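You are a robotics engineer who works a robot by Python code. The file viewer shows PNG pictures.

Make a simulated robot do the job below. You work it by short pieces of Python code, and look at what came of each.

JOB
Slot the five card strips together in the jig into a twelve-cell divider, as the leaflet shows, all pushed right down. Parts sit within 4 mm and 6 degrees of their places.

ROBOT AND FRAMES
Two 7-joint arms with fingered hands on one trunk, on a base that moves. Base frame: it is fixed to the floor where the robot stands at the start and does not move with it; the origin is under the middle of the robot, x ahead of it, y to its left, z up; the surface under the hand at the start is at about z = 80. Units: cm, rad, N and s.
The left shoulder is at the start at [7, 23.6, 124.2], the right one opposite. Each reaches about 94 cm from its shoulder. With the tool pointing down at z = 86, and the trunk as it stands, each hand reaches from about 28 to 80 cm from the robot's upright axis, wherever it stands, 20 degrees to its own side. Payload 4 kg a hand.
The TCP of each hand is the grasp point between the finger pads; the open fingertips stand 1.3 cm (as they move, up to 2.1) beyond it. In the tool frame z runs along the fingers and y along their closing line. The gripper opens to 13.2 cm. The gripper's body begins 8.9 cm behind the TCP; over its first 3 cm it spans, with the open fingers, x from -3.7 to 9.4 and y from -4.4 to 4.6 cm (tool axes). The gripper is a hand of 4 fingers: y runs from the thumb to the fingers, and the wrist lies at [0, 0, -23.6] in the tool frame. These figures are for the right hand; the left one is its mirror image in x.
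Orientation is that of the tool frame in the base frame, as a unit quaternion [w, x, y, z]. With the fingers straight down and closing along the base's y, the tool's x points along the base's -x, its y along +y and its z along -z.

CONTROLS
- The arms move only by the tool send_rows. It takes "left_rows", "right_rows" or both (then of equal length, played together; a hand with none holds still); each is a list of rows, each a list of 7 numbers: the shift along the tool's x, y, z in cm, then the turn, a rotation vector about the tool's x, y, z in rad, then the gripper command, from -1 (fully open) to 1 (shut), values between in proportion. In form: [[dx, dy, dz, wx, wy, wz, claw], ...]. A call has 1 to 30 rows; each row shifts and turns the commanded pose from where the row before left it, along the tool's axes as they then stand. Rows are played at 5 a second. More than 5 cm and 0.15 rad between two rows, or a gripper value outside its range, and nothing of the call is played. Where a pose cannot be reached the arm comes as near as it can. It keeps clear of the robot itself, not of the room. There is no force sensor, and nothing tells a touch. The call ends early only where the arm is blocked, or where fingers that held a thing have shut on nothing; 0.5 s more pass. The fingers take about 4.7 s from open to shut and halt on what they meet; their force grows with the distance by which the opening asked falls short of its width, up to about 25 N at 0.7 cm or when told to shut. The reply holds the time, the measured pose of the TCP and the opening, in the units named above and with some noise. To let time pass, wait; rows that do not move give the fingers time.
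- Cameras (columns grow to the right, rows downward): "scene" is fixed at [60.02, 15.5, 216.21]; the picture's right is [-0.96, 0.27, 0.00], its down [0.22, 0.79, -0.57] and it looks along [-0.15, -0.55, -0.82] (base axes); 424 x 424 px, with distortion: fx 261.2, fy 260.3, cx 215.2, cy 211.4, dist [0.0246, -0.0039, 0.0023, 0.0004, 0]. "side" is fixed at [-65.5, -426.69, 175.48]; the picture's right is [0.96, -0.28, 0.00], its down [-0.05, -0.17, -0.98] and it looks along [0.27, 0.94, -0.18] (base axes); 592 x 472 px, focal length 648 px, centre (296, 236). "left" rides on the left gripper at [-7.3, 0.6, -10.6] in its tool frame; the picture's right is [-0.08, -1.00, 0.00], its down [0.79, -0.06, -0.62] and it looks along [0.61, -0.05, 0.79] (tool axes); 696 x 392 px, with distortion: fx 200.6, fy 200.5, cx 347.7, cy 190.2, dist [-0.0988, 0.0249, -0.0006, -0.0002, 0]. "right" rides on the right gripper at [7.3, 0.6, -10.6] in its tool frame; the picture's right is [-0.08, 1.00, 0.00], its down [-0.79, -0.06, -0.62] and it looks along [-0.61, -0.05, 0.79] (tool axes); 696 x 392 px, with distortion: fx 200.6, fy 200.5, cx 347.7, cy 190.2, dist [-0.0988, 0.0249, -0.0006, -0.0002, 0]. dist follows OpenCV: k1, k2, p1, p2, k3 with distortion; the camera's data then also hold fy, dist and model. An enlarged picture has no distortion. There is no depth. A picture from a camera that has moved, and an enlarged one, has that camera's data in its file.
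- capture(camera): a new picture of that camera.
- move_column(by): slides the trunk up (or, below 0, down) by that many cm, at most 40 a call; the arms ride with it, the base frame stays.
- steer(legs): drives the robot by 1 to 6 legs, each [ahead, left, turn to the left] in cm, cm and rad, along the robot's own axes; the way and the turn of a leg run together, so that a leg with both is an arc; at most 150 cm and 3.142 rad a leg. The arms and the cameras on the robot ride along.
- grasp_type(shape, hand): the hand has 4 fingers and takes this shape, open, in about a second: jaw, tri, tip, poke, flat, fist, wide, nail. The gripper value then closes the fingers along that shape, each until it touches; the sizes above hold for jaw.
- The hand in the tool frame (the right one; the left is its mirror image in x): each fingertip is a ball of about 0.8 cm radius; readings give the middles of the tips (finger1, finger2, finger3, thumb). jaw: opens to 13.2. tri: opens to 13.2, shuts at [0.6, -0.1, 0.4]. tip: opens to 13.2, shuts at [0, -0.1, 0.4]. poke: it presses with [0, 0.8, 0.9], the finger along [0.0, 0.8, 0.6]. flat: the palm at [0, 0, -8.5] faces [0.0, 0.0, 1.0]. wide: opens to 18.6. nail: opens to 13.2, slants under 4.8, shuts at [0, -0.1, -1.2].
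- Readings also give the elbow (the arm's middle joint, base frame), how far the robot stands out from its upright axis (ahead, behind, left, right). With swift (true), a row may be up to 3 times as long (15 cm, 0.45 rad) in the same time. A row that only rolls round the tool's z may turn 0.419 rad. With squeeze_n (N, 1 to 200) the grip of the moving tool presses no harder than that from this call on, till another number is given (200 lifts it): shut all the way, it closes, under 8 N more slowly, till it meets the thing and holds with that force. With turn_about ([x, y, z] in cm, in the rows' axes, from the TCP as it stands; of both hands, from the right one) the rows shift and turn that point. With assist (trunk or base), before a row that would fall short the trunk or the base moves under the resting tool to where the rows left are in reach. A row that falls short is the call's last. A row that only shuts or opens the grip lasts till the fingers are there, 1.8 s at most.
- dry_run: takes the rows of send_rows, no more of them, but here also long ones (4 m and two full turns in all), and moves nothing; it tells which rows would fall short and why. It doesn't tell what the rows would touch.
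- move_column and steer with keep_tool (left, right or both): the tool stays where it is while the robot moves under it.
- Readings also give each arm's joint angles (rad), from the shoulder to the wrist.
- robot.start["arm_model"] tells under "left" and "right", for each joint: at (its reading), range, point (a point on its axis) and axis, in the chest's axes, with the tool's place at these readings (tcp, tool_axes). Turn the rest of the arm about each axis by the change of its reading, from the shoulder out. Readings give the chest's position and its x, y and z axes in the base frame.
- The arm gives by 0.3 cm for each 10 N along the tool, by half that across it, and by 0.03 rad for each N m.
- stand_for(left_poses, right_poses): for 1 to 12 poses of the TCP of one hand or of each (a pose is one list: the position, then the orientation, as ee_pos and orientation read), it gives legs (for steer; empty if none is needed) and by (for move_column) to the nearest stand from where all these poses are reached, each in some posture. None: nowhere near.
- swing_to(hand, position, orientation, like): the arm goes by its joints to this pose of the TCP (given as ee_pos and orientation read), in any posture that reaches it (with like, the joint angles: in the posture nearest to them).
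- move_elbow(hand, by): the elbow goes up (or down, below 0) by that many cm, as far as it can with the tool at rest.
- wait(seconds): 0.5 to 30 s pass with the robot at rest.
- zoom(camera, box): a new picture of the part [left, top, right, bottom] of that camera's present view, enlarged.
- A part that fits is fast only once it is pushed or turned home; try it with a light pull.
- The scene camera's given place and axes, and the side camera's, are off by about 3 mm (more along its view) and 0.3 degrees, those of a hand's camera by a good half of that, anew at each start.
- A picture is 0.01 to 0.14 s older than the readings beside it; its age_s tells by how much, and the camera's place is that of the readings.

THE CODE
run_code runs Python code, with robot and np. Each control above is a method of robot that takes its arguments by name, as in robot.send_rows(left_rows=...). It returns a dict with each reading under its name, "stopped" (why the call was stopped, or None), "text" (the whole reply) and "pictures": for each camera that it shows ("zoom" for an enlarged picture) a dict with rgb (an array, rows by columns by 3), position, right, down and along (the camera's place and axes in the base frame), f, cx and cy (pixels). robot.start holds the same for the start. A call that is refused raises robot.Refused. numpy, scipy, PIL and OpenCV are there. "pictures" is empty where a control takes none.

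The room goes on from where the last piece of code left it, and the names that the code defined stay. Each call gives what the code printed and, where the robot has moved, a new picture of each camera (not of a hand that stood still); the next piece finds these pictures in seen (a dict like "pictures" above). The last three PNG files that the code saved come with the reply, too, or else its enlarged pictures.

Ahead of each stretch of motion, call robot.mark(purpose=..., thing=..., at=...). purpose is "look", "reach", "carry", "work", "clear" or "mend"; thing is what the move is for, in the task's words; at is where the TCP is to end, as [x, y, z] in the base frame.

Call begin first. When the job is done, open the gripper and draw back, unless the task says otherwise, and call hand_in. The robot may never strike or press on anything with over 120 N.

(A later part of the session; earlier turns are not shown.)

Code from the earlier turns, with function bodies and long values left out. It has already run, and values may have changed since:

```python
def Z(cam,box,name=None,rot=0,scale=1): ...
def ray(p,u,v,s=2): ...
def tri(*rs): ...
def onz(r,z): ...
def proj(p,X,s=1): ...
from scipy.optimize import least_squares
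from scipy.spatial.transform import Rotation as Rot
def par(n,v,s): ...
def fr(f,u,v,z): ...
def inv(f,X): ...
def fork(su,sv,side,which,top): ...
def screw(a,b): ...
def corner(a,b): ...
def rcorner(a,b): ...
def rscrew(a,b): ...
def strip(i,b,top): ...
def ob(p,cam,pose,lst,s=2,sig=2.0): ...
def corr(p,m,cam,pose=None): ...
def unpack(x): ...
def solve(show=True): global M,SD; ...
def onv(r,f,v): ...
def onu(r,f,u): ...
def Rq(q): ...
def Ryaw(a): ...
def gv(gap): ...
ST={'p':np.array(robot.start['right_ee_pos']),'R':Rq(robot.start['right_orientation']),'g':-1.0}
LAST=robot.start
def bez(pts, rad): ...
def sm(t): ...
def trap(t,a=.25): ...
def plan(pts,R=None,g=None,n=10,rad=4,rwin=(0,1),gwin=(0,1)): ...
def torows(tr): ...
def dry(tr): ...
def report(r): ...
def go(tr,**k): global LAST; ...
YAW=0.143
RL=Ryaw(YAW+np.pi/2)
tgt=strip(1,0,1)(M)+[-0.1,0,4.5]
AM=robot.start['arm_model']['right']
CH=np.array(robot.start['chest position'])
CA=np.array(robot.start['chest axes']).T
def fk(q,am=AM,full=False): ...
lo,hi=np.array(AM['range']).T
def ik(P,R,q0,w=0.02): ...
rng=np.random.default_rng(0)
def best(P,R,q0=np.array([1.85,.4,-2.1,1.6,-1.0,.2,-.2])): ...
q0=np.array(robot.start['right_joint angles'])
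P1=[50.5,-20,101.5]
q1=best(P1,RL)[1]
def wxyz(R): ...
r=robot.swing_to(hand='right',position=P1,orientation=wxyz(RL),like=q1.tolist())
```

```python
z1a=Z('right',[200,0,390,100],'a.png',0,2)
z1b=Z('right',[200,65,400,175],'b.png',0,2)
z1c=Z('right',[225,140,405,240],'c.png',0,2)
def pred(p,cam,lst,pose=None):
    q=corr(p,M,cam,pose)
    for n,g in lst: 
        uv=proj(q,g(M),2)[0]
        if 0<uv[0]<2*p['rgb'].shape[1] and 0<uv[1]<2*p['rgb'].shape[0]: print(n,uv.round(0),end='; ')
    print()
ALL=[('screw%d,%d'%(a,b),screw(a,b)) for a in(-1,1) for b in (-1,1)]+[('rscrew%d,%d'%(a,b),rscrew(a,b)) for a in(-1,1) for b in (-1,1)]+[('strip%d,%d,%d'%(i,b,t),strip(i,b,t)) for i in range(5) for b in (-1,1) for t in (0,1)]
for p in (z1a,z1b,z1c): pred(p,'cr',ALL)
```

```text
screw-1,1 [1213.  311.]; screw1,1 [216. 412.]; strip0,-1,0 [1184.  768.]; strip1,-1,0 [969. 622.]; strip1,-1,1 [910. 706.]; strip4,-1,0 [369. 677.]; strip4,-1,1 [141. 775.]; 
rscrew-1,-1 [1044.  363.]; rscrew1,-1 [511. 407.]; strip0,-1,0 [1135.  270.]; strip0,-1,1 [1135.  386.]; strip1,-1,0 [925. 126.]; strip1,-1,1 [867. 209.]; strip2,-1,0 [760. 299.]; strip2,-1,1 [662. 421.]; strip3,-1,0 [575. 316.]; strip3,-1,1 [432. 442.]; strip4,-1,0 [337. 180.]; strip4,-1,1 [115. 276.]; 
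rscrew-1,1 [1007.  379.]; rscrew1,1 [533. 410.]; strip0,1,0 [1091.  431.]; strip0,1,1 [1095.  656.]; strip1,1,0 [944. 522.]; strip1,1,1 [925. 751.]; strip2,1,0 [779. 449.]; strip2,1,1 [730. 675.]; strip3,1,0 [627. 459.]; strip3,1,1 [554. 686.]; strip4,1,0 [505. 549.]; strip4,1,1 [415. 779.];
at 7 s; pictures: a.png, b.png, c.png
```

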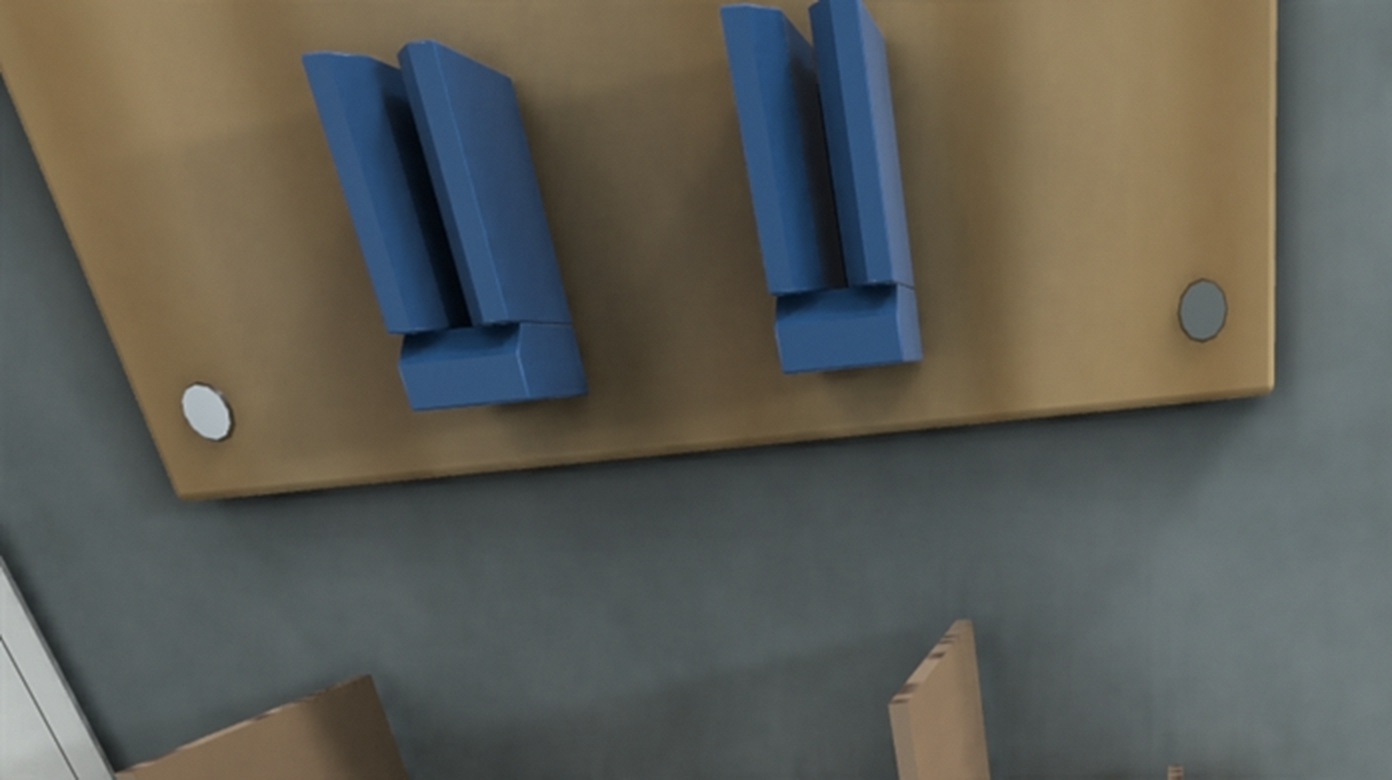

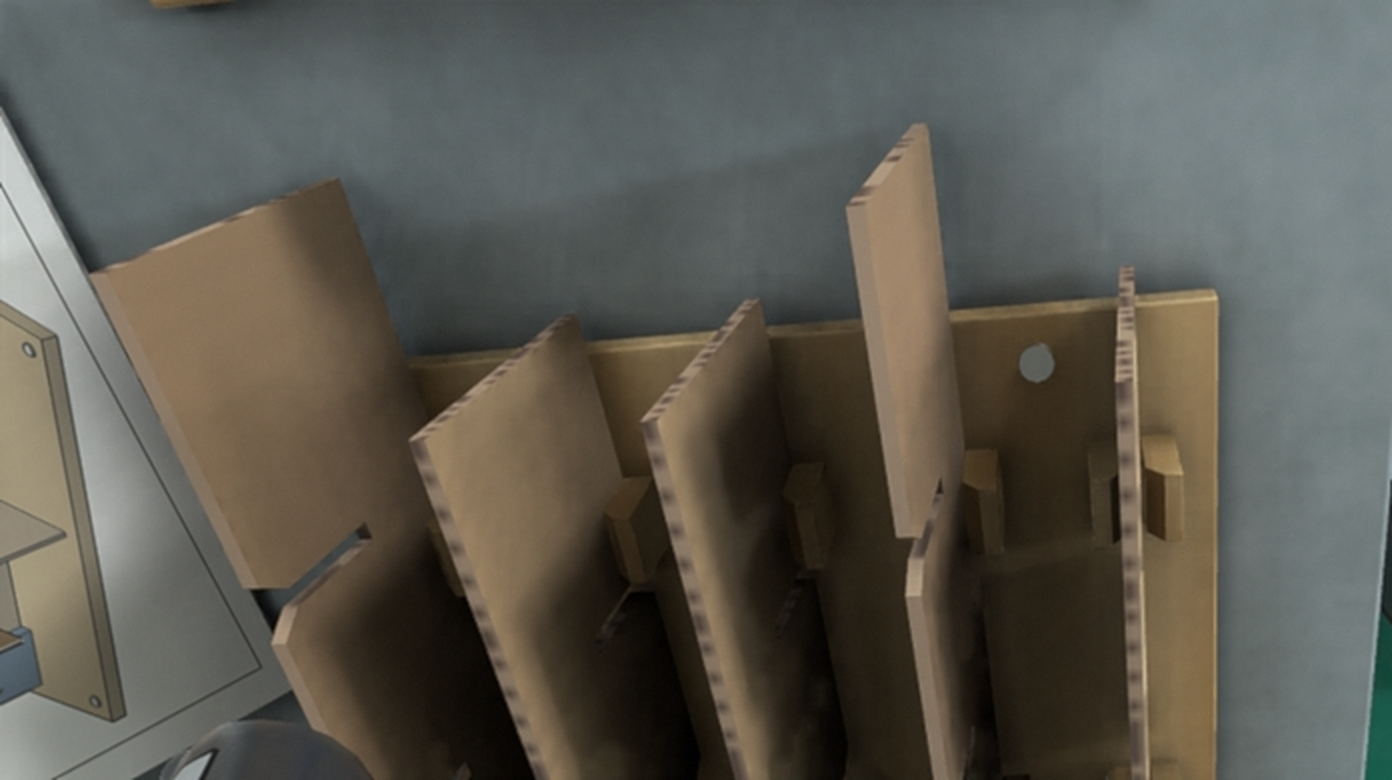

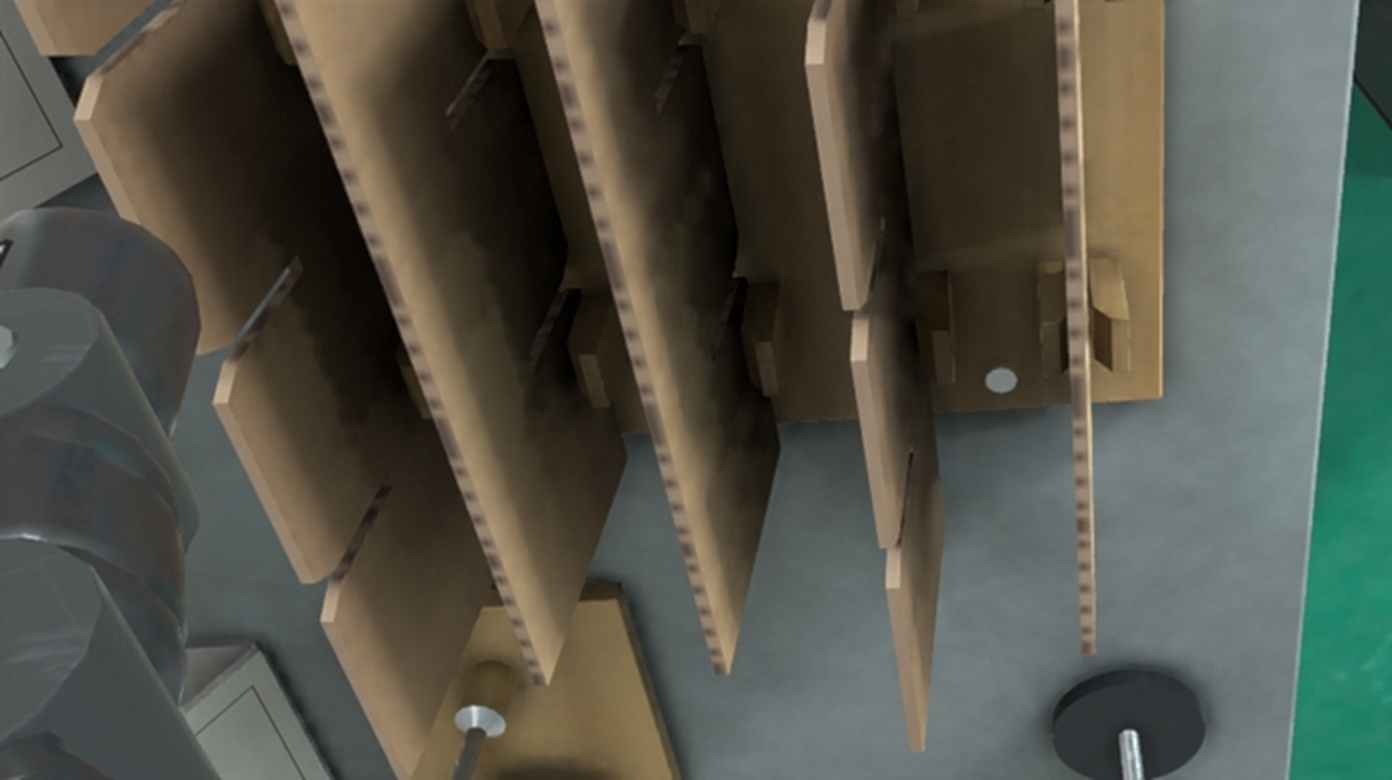

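```python
ob(z1a,'cr','r1',[(screw(-1,1),1203,310),(screw(1,1),206,411),(corner(-1,1),1275,391),(corner(1,1),178,497),(fork(1,1,1,'0',1),303,55),(fork(1,1,-1,'0',1),434,41),(fork(1,1,-1,'0',0),512,78),(fork(1,1,-1,'2',0),588,393),(fork(1,1,1,'2',1),413,411),(fork(1,1,-1,'2',1),528,400),(fork(-1,1,1,'0',1),721,7),(fork(-1,1,1,'2',1),783,374),(fork(-1,1,-1,'2',1),902,362),(fork(-1,1,-1,'2',0),922,360)],sig=2.5)
ob(z1b,'cr','r1',[(rscrew(-1,-1),1037,363),(strip(0,-1,0),1127,267),(strip(0,-1,1),1124,381),(strip(1,-1,0),920,125),(strip(1,-1,1),855,207),(strip(2,-1,0),753,299),(strip(2,-1,1),650,421),(strip(3,-1,0),568,316),(strip(3,-1,1),418,440),(strip(4,-1,0),333,179),(strip(4,-1,1),99,273),(rcorner(-1,-1),1219,294)])
ob(z1c,'cr','r1',[(rscrew(-1,1),1001,380),(strip(0,1,1),1088,654),(strip(1,1,1),917,751),(strip(2,1,1),722,675),(strip(3,1,1),541,685),(rcorner(-1,1),1163,399)])
par('P',6.2,.02);par('LL',12.4,.04);par('LS',9.3,.03)
solve()
for i in range(5): print(i,strip(i,0,1)(M),strip(i,0,0)(M))
```

```text
rms 0.5049754972725335 bad []
j [59.5183, -39.496, 81.1644, 0.1436] [0.0775, 0.0815, 0.1799, 0.0021]
P 6.1963 0.0145
W 0.9784 0.0057
V0 9.327 0.0222
V1 12.5356 0.0353
V2 13.4887 0.0291
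H 3.3627 0.023
ch 0.3844 0.0285
s [9.1983, 13.1947] [0.0245, 0.0315]
sz 0.1057 0.0272
b [10.451, 14.4131] [0.0272, 0.0342]
r [55.1999, -9.7452, 80.7264, 0.1436] [0.078, 0.0767, 0.183, 0.0025]
rp 4.2006 0.0175
LS 9.306 0.0187
LL 12.3933 0.0244
HS 7.9751 0.0467
rb [10.4726, 8.4731] [0.0327, 0.0278]
rs [6.2891, 7.3981] [0.0293, 0.0276]
st0 [-0.0355, 0.0768, -0.0008, 0.0643] [0.0497, 0.0264, 0.0022, 0.0047]
st1 [-0.0085, 0.0502, 0.0008, 0.0596] [0.0406, 0.0244, 0.0019, 0.0047]
st2 [-0.0121, 0.0541, -0.0016, 0.0591] [0.0487, 0.0284, 0.0026, 0.0067]
st3 [0.0132, 0.0662, 0.0002, 0.054] [0.0531, 0.0336, 0.0031, 0.0069]
st4 [-0.0386, 0.0451, 0.0025, 0.0577] [0.0598, 0.035, 0.0028, 0.007]
cs [-0.2099, 0.0092, 0.4362, -0.004, 0.0012, 0.0013] [0.2574, 0.25, 0.2446, 0.0019, 0.0019, 0.0023]
cr [0.0723, 0.0419, 0.4563, 0.002, 0.0002, -0.0004] [0.0624, 0.1033, 0.139, 0.0017, 0.0019, 0.0019]
cl [-0.1105, 0.0558, -0.2356, 0.0003, 0.0006, -0.0] [0.0924, 0.1151, 0.1579, 0.0022, 0.0021, 0.0021]
r0 [-0.0074, 0.0044, 0.013, 0.0002, 0.0004, 0.0002] [0.0488, 0.0467, 0.0446, 0.0017, 0.0016, 0.0015]
l0 [-0.0116, 0.0061, -0.0086, 0.0001, 0.0003, -0.0] [0.0489, 0.049, 0.0497, 0.0018, 0.0018, 0.0018]
r1 [0.0154, 0.0002, 0.0006, 0.0006, -0.0003, -0.0004] [0.0493, 0.0464, 0.0441, 0.0016, 0.0016, 0.0015]
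0 [ 47.347 -10.803  88.702] [ 46.839 -10.877  80.726]
1 [ 51.497 -10.23   88.702] [ 51.027 -10.298  80.726]
2 [55.647 -9.626 88.702] [55.18  -9.693 80.726]
3 [59.787 -9.015 88.702] [59.361 -9.077 80.726]
4 [63.925 -8.438 88.702] [63.47  -8.504 80.726]
at 7 s; pictures: none, as the robot has not moved
```

```python
YAW=0.1436;RL=Ryaw(YAW+np.pi/2)
G1=fr(M['r'],-4.2+0.05,0.05-1.15,8)
tr=plan([G1+[0,0,7],G1+[0,0,3.2]],RL,gv(2.4),n=18,rad=6,gwin=(0,.9))
dry(tr)
r=go(tr)
Z('side',[265,205,325,265],'a.png',0,2)
z2=Z('right',[230,60,450,260],'b.png',0,2)
z2l=Z('left',[380,0,600,120],'c.png',0,2)
```

```text
max 0.9951132483071133 3.921568627469994e-05
every row is in reach
right fingertips at the last pose, as now bent (base frame): [[44.2, -14.8, 91.4], [43.9, -12.5, 91.4], [43.6, -10.2, 91.4], [58.7, -10.4, 91.5]]
stopped None t 10.8 pos [51.25, -11.32, 91.9] err [-0.     0.108 -0.026] rot err [-0.     0.006 -0.001]
 gap 2.35 [[2.32, 1.9, 0.45], [-0.04, 1.89, 0.6], [-2.3, 1.96, 0.55], [-0.06, -1.98, 0.34]] q [1.957, 0.389, -2.133, 1.817, -1.093, 0.251, -0.326] chest [0.54, -0.06, 124.22] [0.51, -0.21, 0.002]
at 11 s; pictures: scene, right, side, a.png, b.png, c.png
```

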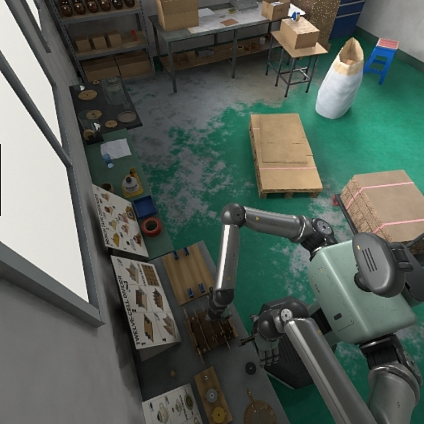

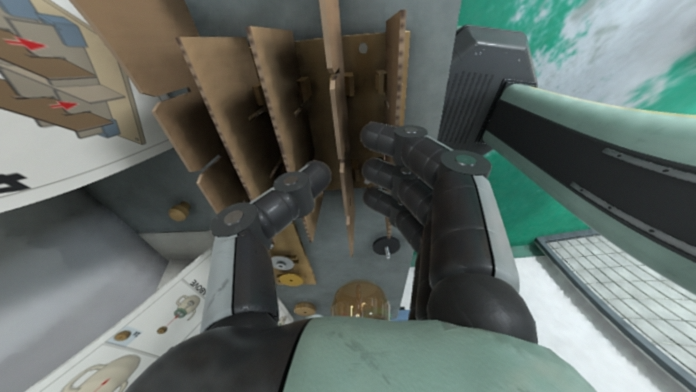

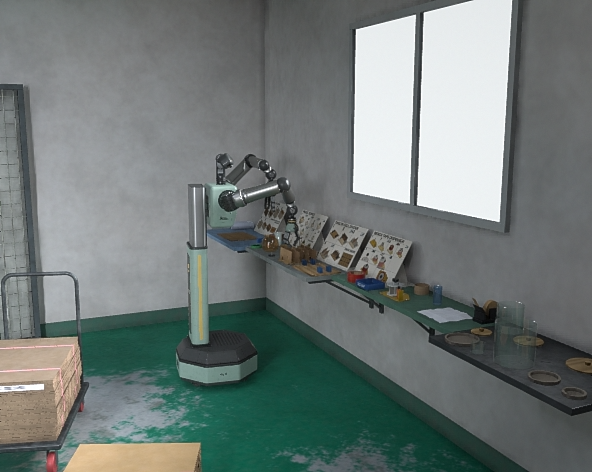

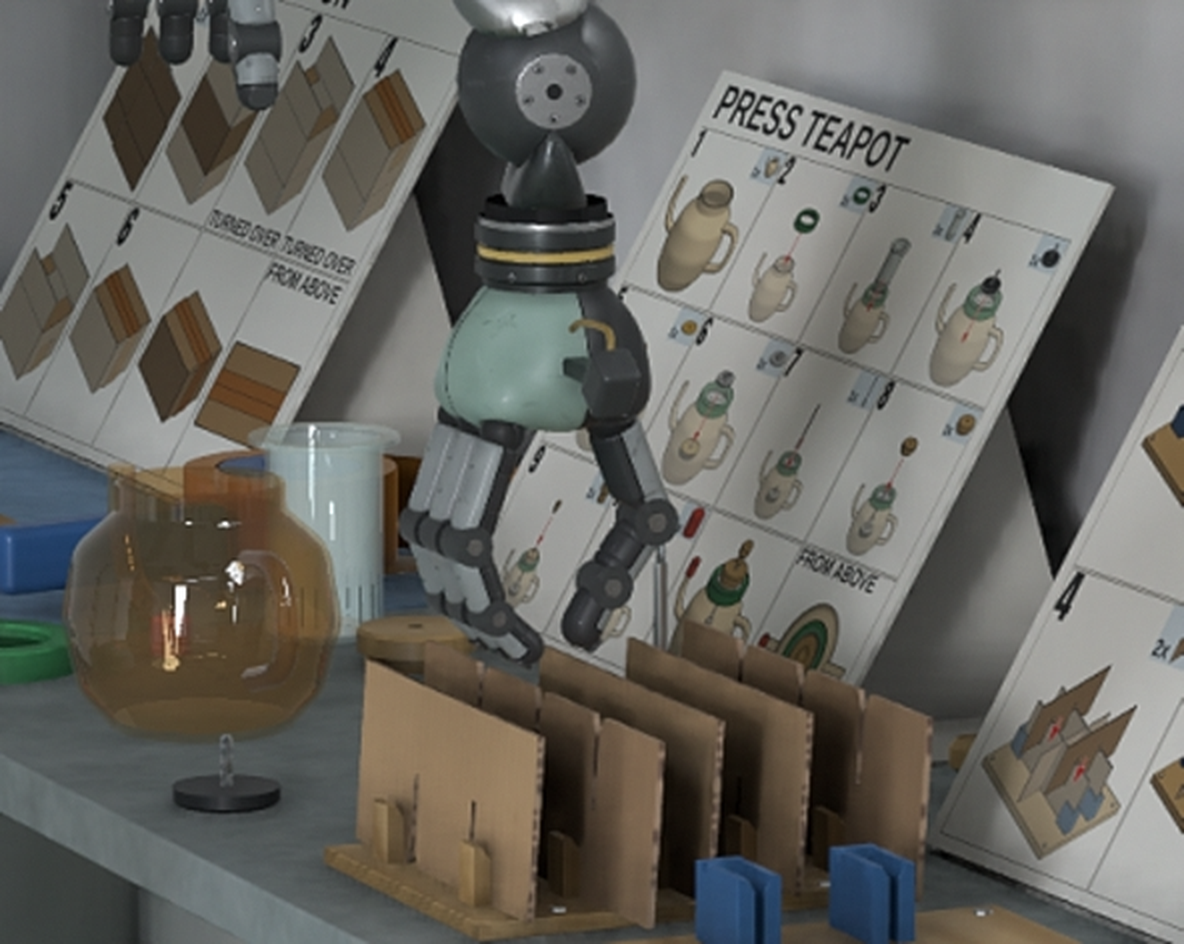

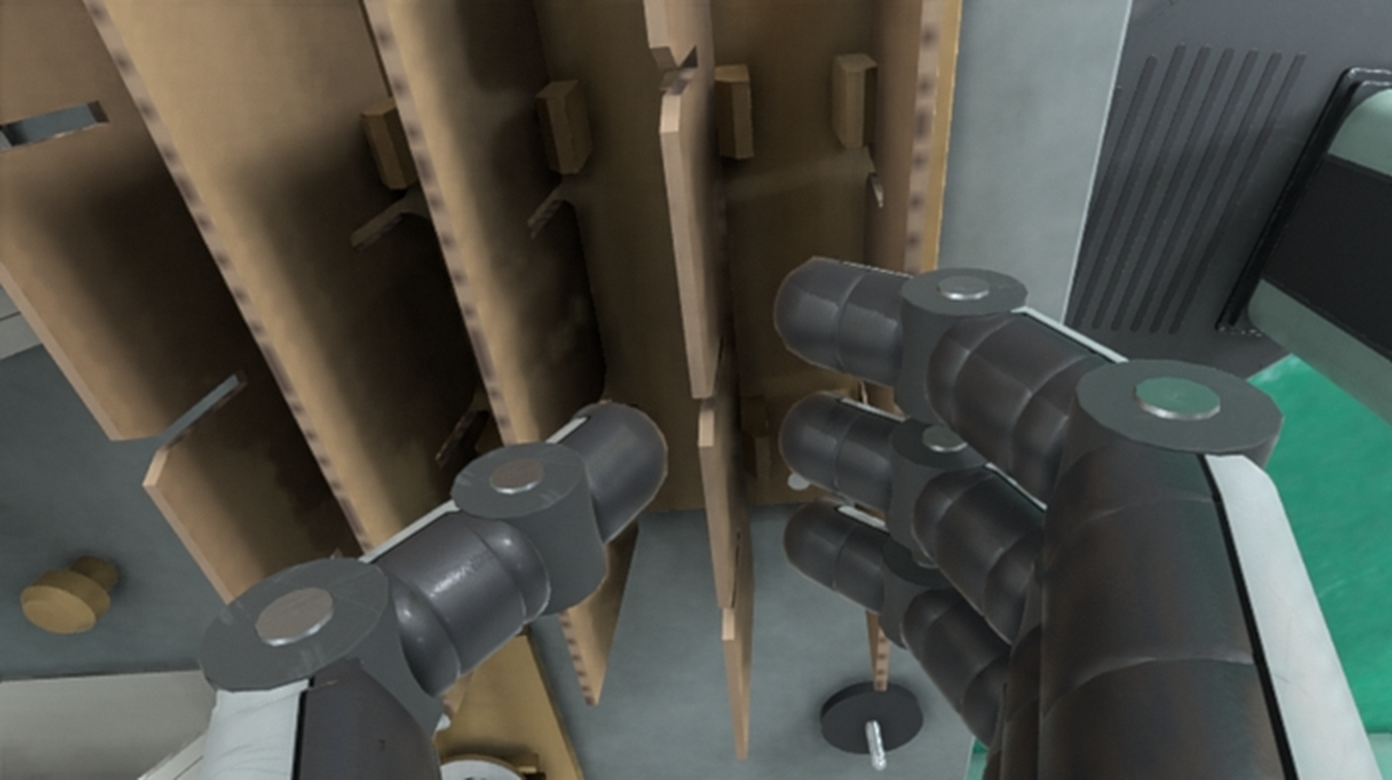

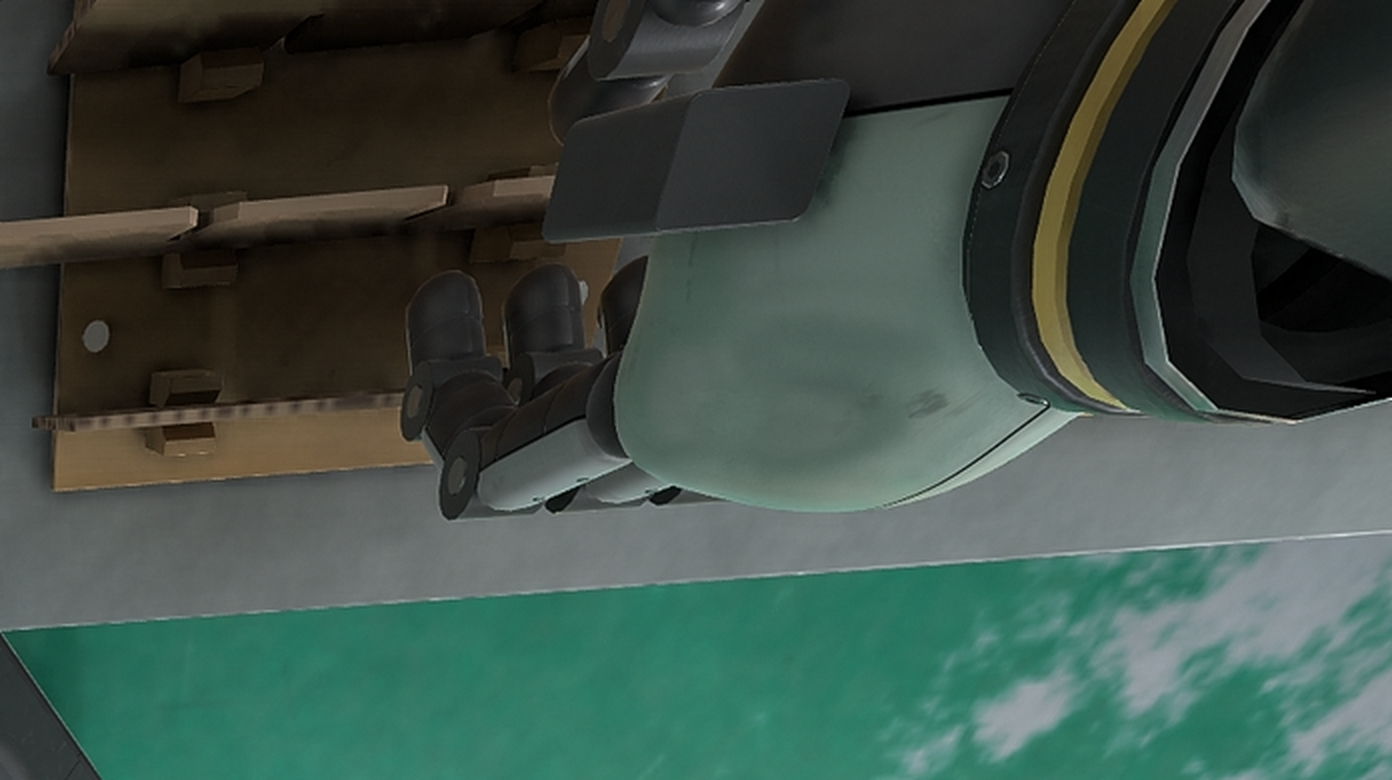

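```python
def pose(r=None):
    r=r or LAST;return np.array(r['right_ee_pos']),Rq(r['right_orientation'])
def toolray(rr):
    P,R=pose();return R.inv().apply(rr[0]-P),R.inv().apply(rr[1])
def onax(rr,i,val): o,d=rr;return o+d*(val-o[i])/d[i]
q=corr(z2,M,'cr')
P,R=pose()
print(proj(q,P+R.apply(LAST['right_fingertips']),2))
for n,uv,x in [('f dist',(963,288),3.2),('f dist L',(901,292),3.15),('f dist R',(1027,294),3.15),('f mid',(1177,398),3.25),('f mid R',(1282,420),3.2),('t dist',(516,476),.9),('t dist L',(452,495),.85),('t mid',(294,616),.95),('t mid L',(201,660),.9)]:
    print(n,onax(toolray(ray(q,*uv)),0,x))
ql=corr(z2l,M,'cl')
print(proj(ql,P+R.apply(LAST['right_fingertips']),2))
for n,uv,x in [('f3 dist',(413,401),-3.2),('f3 mid',(456,474),-3.25)]: print(n,onax(toolray(ray(ql,*uv)),0,x))
for i in range(3): print(R.inv().apply(strip(i,0,1)(M)-P))
pred(z2,'cr',ALL)
```

```text
[[826.927 324.57 ]
 [824.602 448.778]
 [828.052 548.49 ]
 [602.76  472.533]]
f dist [ 3.2    3.565 -0.678]
f dist L [ 3.15   2.783 -0.534]
f dist R [ 3.15   4.333 -0.91 ]
f mid [ 3.25   4.798 -3.881]
f mid R [ 3.2    5.553 -4.307]
t dist [ 0.9   -2.956 -1.013]
t dist L [ 0.85  -3.867 -1.333]
t mid [ 0.95  -5.067 -3.823]
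t mid L [ 0.9   -5.929 -4.418]
[[633.76  296.548]
 [529.684 304.209]
 [434.066 315.616]
 [591.631  79.924]]
f3 dist [-3.2    3.495 -1.392]
f3 mid [-3.25   4.653 -4.512]
[-1.066  3.772  3.22 ]
[-1.042 -0.418  3.197]
[-1.049 -4.611  3.173]
rscrew-1,1 [798. 483.]; rscrew1,-1 [262.  19.]; rscrew1,1 [452. 507.]; strip0,1,0 [857. 521.]; strip0,1,1 [879. 696.]; strip1,1,0 [749. 587.]; strip1,1,1 [741. 765.]; strip2,1,0 [632. 535.]; strip2,1,1 [590. 711.]; strip3,1,0 [522. 542.]; strip3,1,1 [450. 719.]; strip4,1,0 [441. 606.];
at 11 s; pictures: none, as the robot has not moved
```

```python
U=np.array([np.cos(YAW),np.sin(YAW),0]);V=np.array([-np.sin(YAW),np.cos(YAW),0]);ZZ=np.array([0,0,1.])
RG=Rot.from_rotvec(V*0.105)*RL
def grasp_pt(i,dv,depth=0.8):
    t,b=strip(i,0,1)(M),strip(i,0,0)(M)
    return t+(b-t)*depth/8+V*dv
G=grasp_pt(1,-1.15)-0.03*U
tr=plan([G+[0,0,2]+0.15*U,G],RG,gv(1.6),n=7,rad=1,rwin=(0,.6),gwin=(0,.3))
r=go(tr)
z3=Z('right',[230,60,450,260],'b.png',0,2)
```

```text
stopped None t 12.7 pos [51.59, -11.35, 87.83] err [ 0.005  0.029 -0.074] rot err [-0.002 -0.002 -0.002]
 gap 1.75 [[2.33, 1.68, 0.59], [0.01, 1.62, 0.52], [-2.24, 1.6, 0.49], [0.02, -1.89, 0.36]] q [1.862, 0.323, -2.169, 1.667, -1.089, 0.321, -0.403] chest [0.55, -0.06, 124.22] [0.51, -0.21, 0.002]
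at 13 s; pictures: scene, right, side, b.png
```

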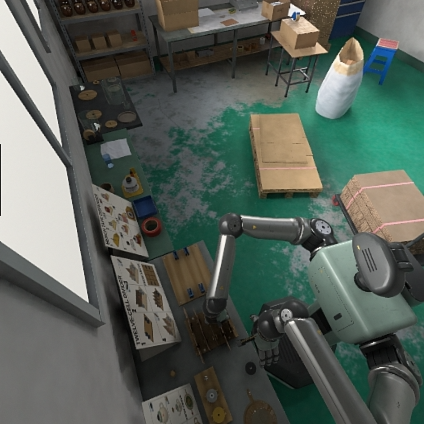

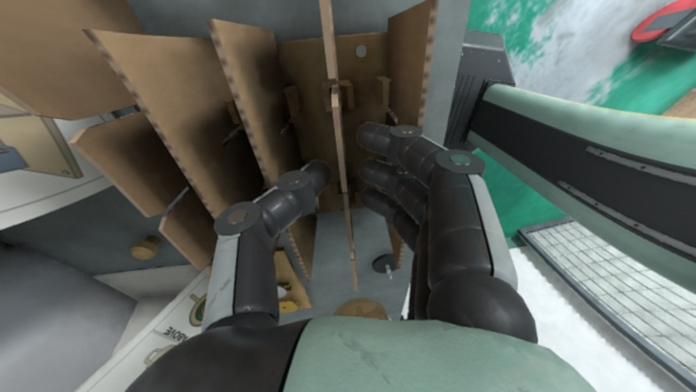

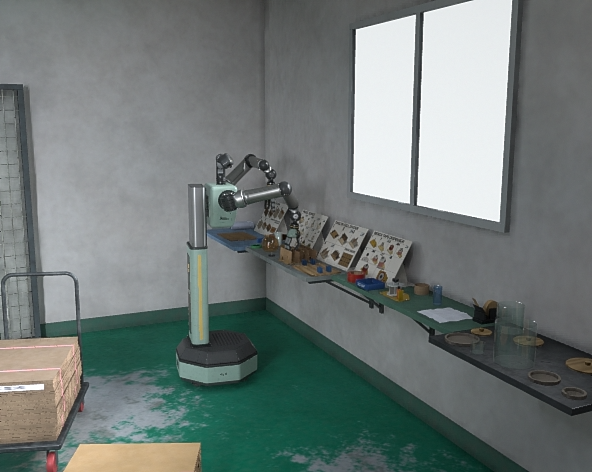

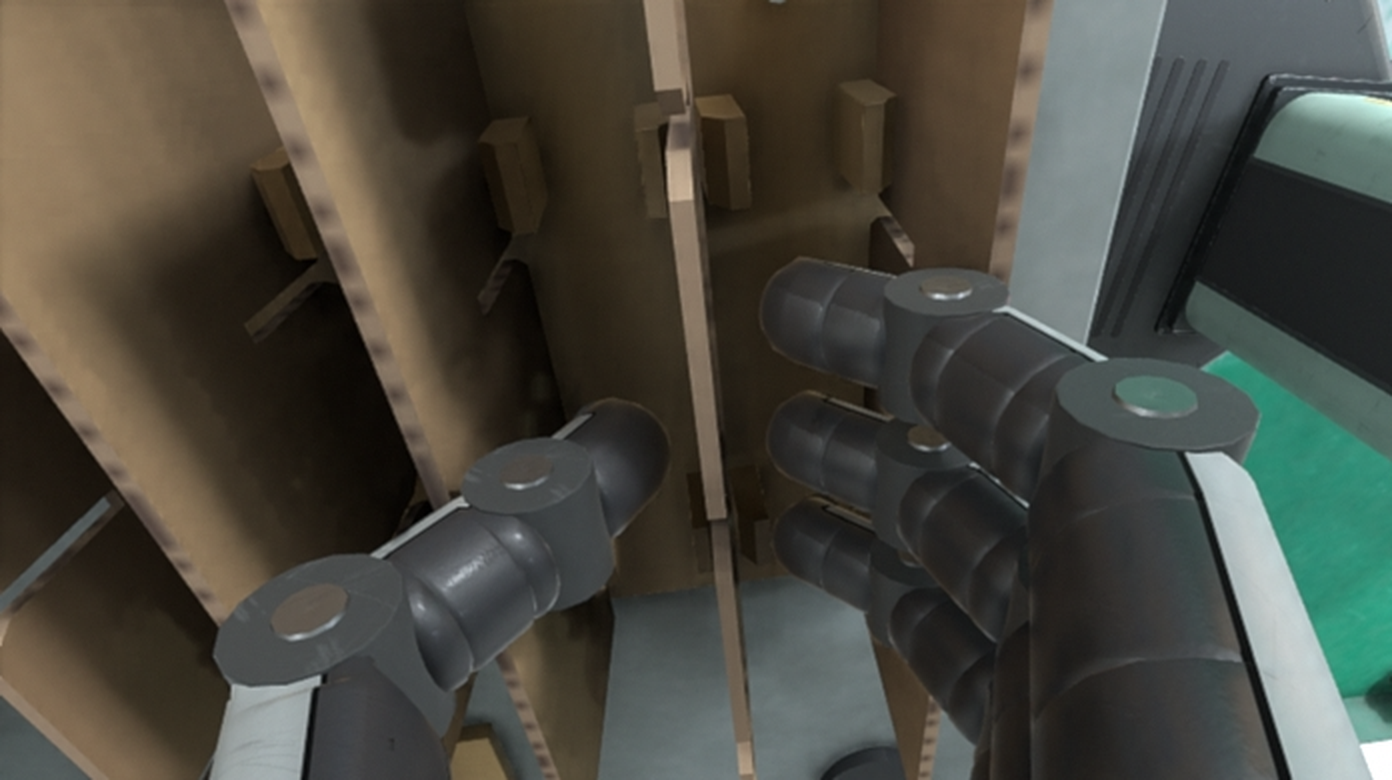

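```python
r=go([(ST['p'],ST['R'],1.0)],squeeze_n=15)
z3=Z('right',[230,60,450,260],'b.png',0,2)
z3l=Z('left',[360,0,590,100],'c.png',0,2)
```

```text
stopped None t 14.2 pos [51.6, -11.33, 87.83] err [ 0.015  0.049 -0.074] rot err [-0.002 -0.002 -0.002]
 gap 0.0 [[2.32, 0.71, 0.47], [0.01, 0.82, 0.46], [-2.35, 0.77, 0.5], [0.06, -0.82, 0.29]] q [1.862, 0.323, -2.169, 1.665, -1.089, 0.323, -0.403] chest [0.39, 0.05, 124.15] [0.51, -0.21, 0.002]
at 14 s; pictures: scene, right, side, b.png, c.png
```

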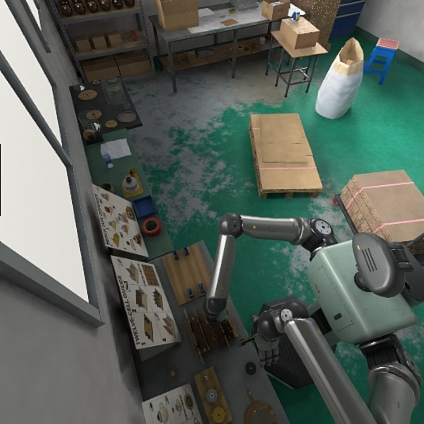

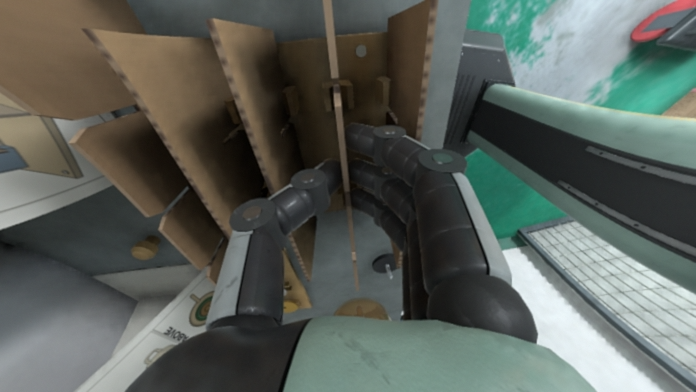

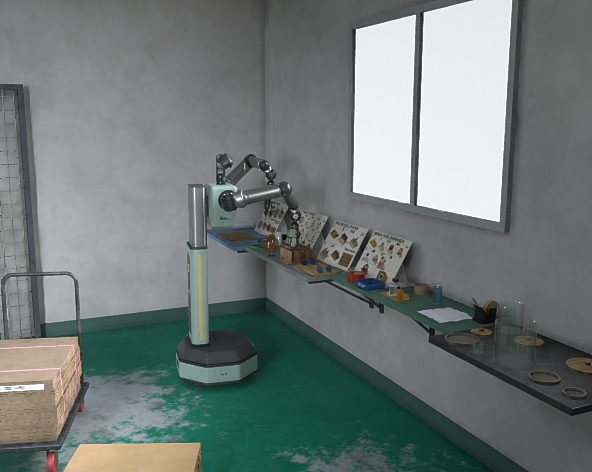

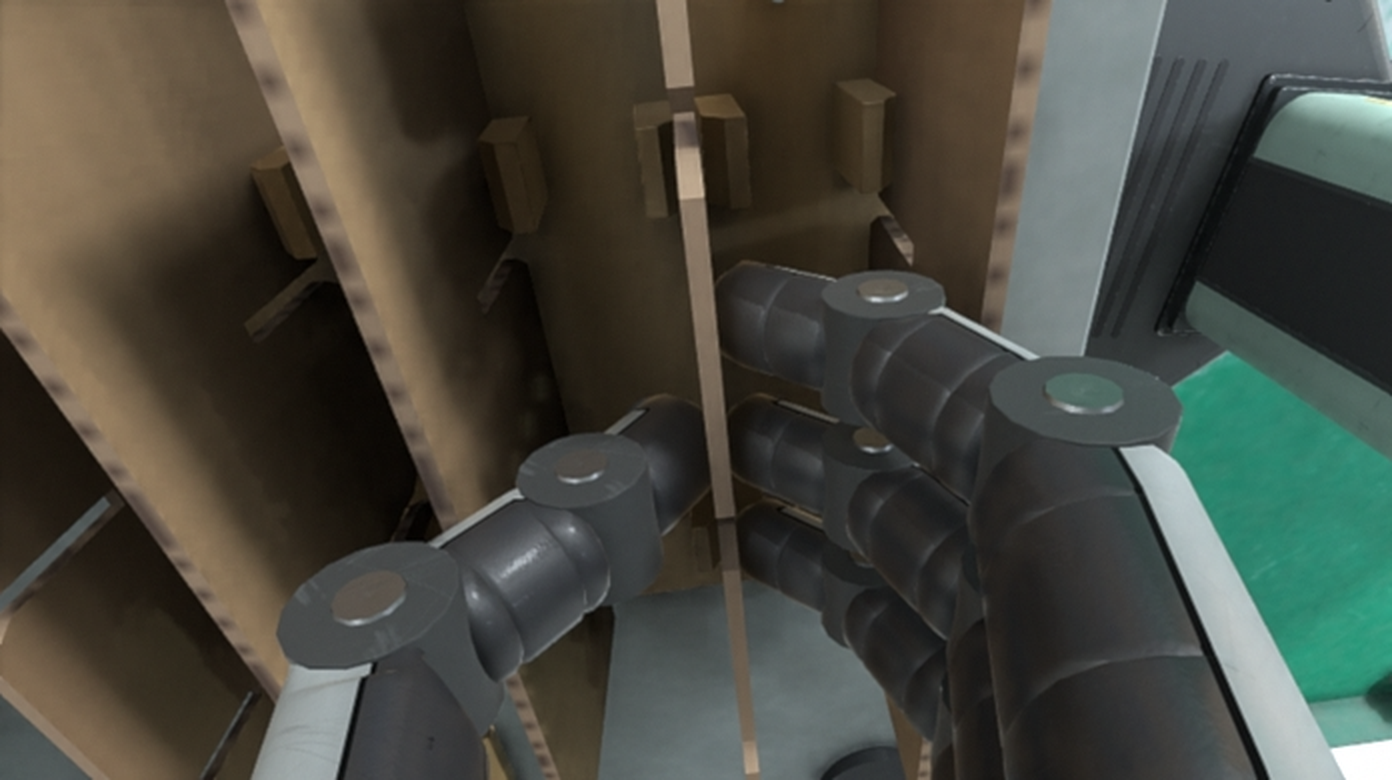

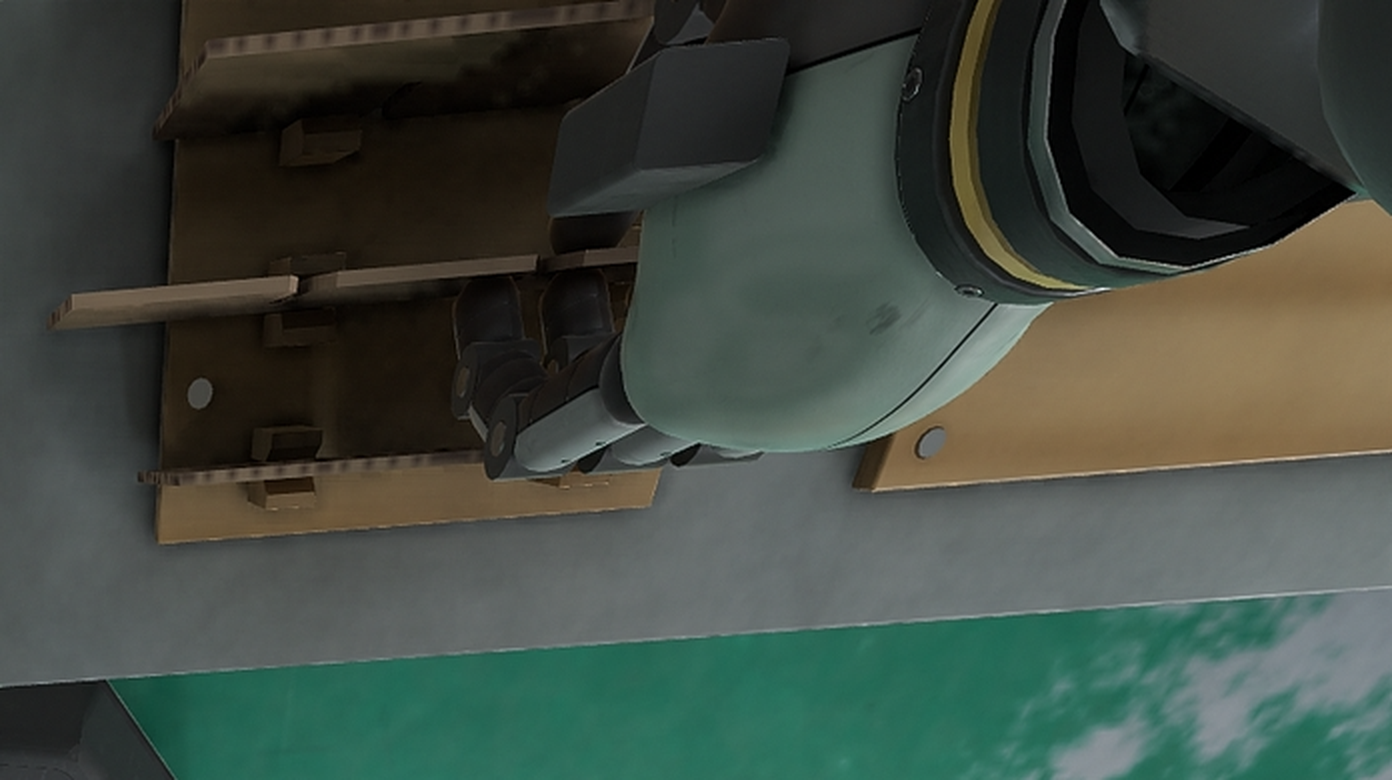

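```python
RV=Rot.from_rotvec(V*0.05)*RL
H1=fr(M['j'],-3.1,-1.15,3.36+1.5+7.15)
robot.mark(purpose='carry',thing='first long card strip',at=fr(M['j'],-3.1,-1.15,7.15).round(1).tolist())
p0=ST['p']
tr=plan([p0+9.5*(ZZ+0.055*U),H1+[0,0,4]+3*V,H1],RV,1.0,n=22,rad=[5,5],rwin=(.3,.9))
dry(tr)
r=go(tr)
z4=Z('right',[230,0,450,300],'a.png',0,2)
z4s=Z('scene',[154,235,229,310],'b.png',0,2)
z4d=Z('side',[285,235,345,283],'c.png',0,2)
```

```text
max 2.366086282964176 0.004901960784313753
every row is in reach
right fingertips at the last pose, as now bent (base frame): [[56.1, -43.5, 92.7], [55.8, -41.2, 92.7], [55.5, -38.9, 92.7], [57.4, -41.0, 92.8]]
stopped None t 19.2 pos [56.57, -41.07, 93.26] err [-0.045  0.008  0.086] rot err [-0.002  0.001 -0.002]
 gap 0.0 [[2.32, 0.71, 0.47], [0.01, 0.82, 0.46], [-2.35, 0.77, 0.5], [0.06, -0.82, 0.29]] q [2.023, 0.81, -2.34, 1.452, -1.223, 0.37, -1.138] chest [0.47, -0.18, 124.22] [0.51, -0.21, 0.002]
at 19 s; pictures: scene, right, side, a.png, b.png, c.png
```

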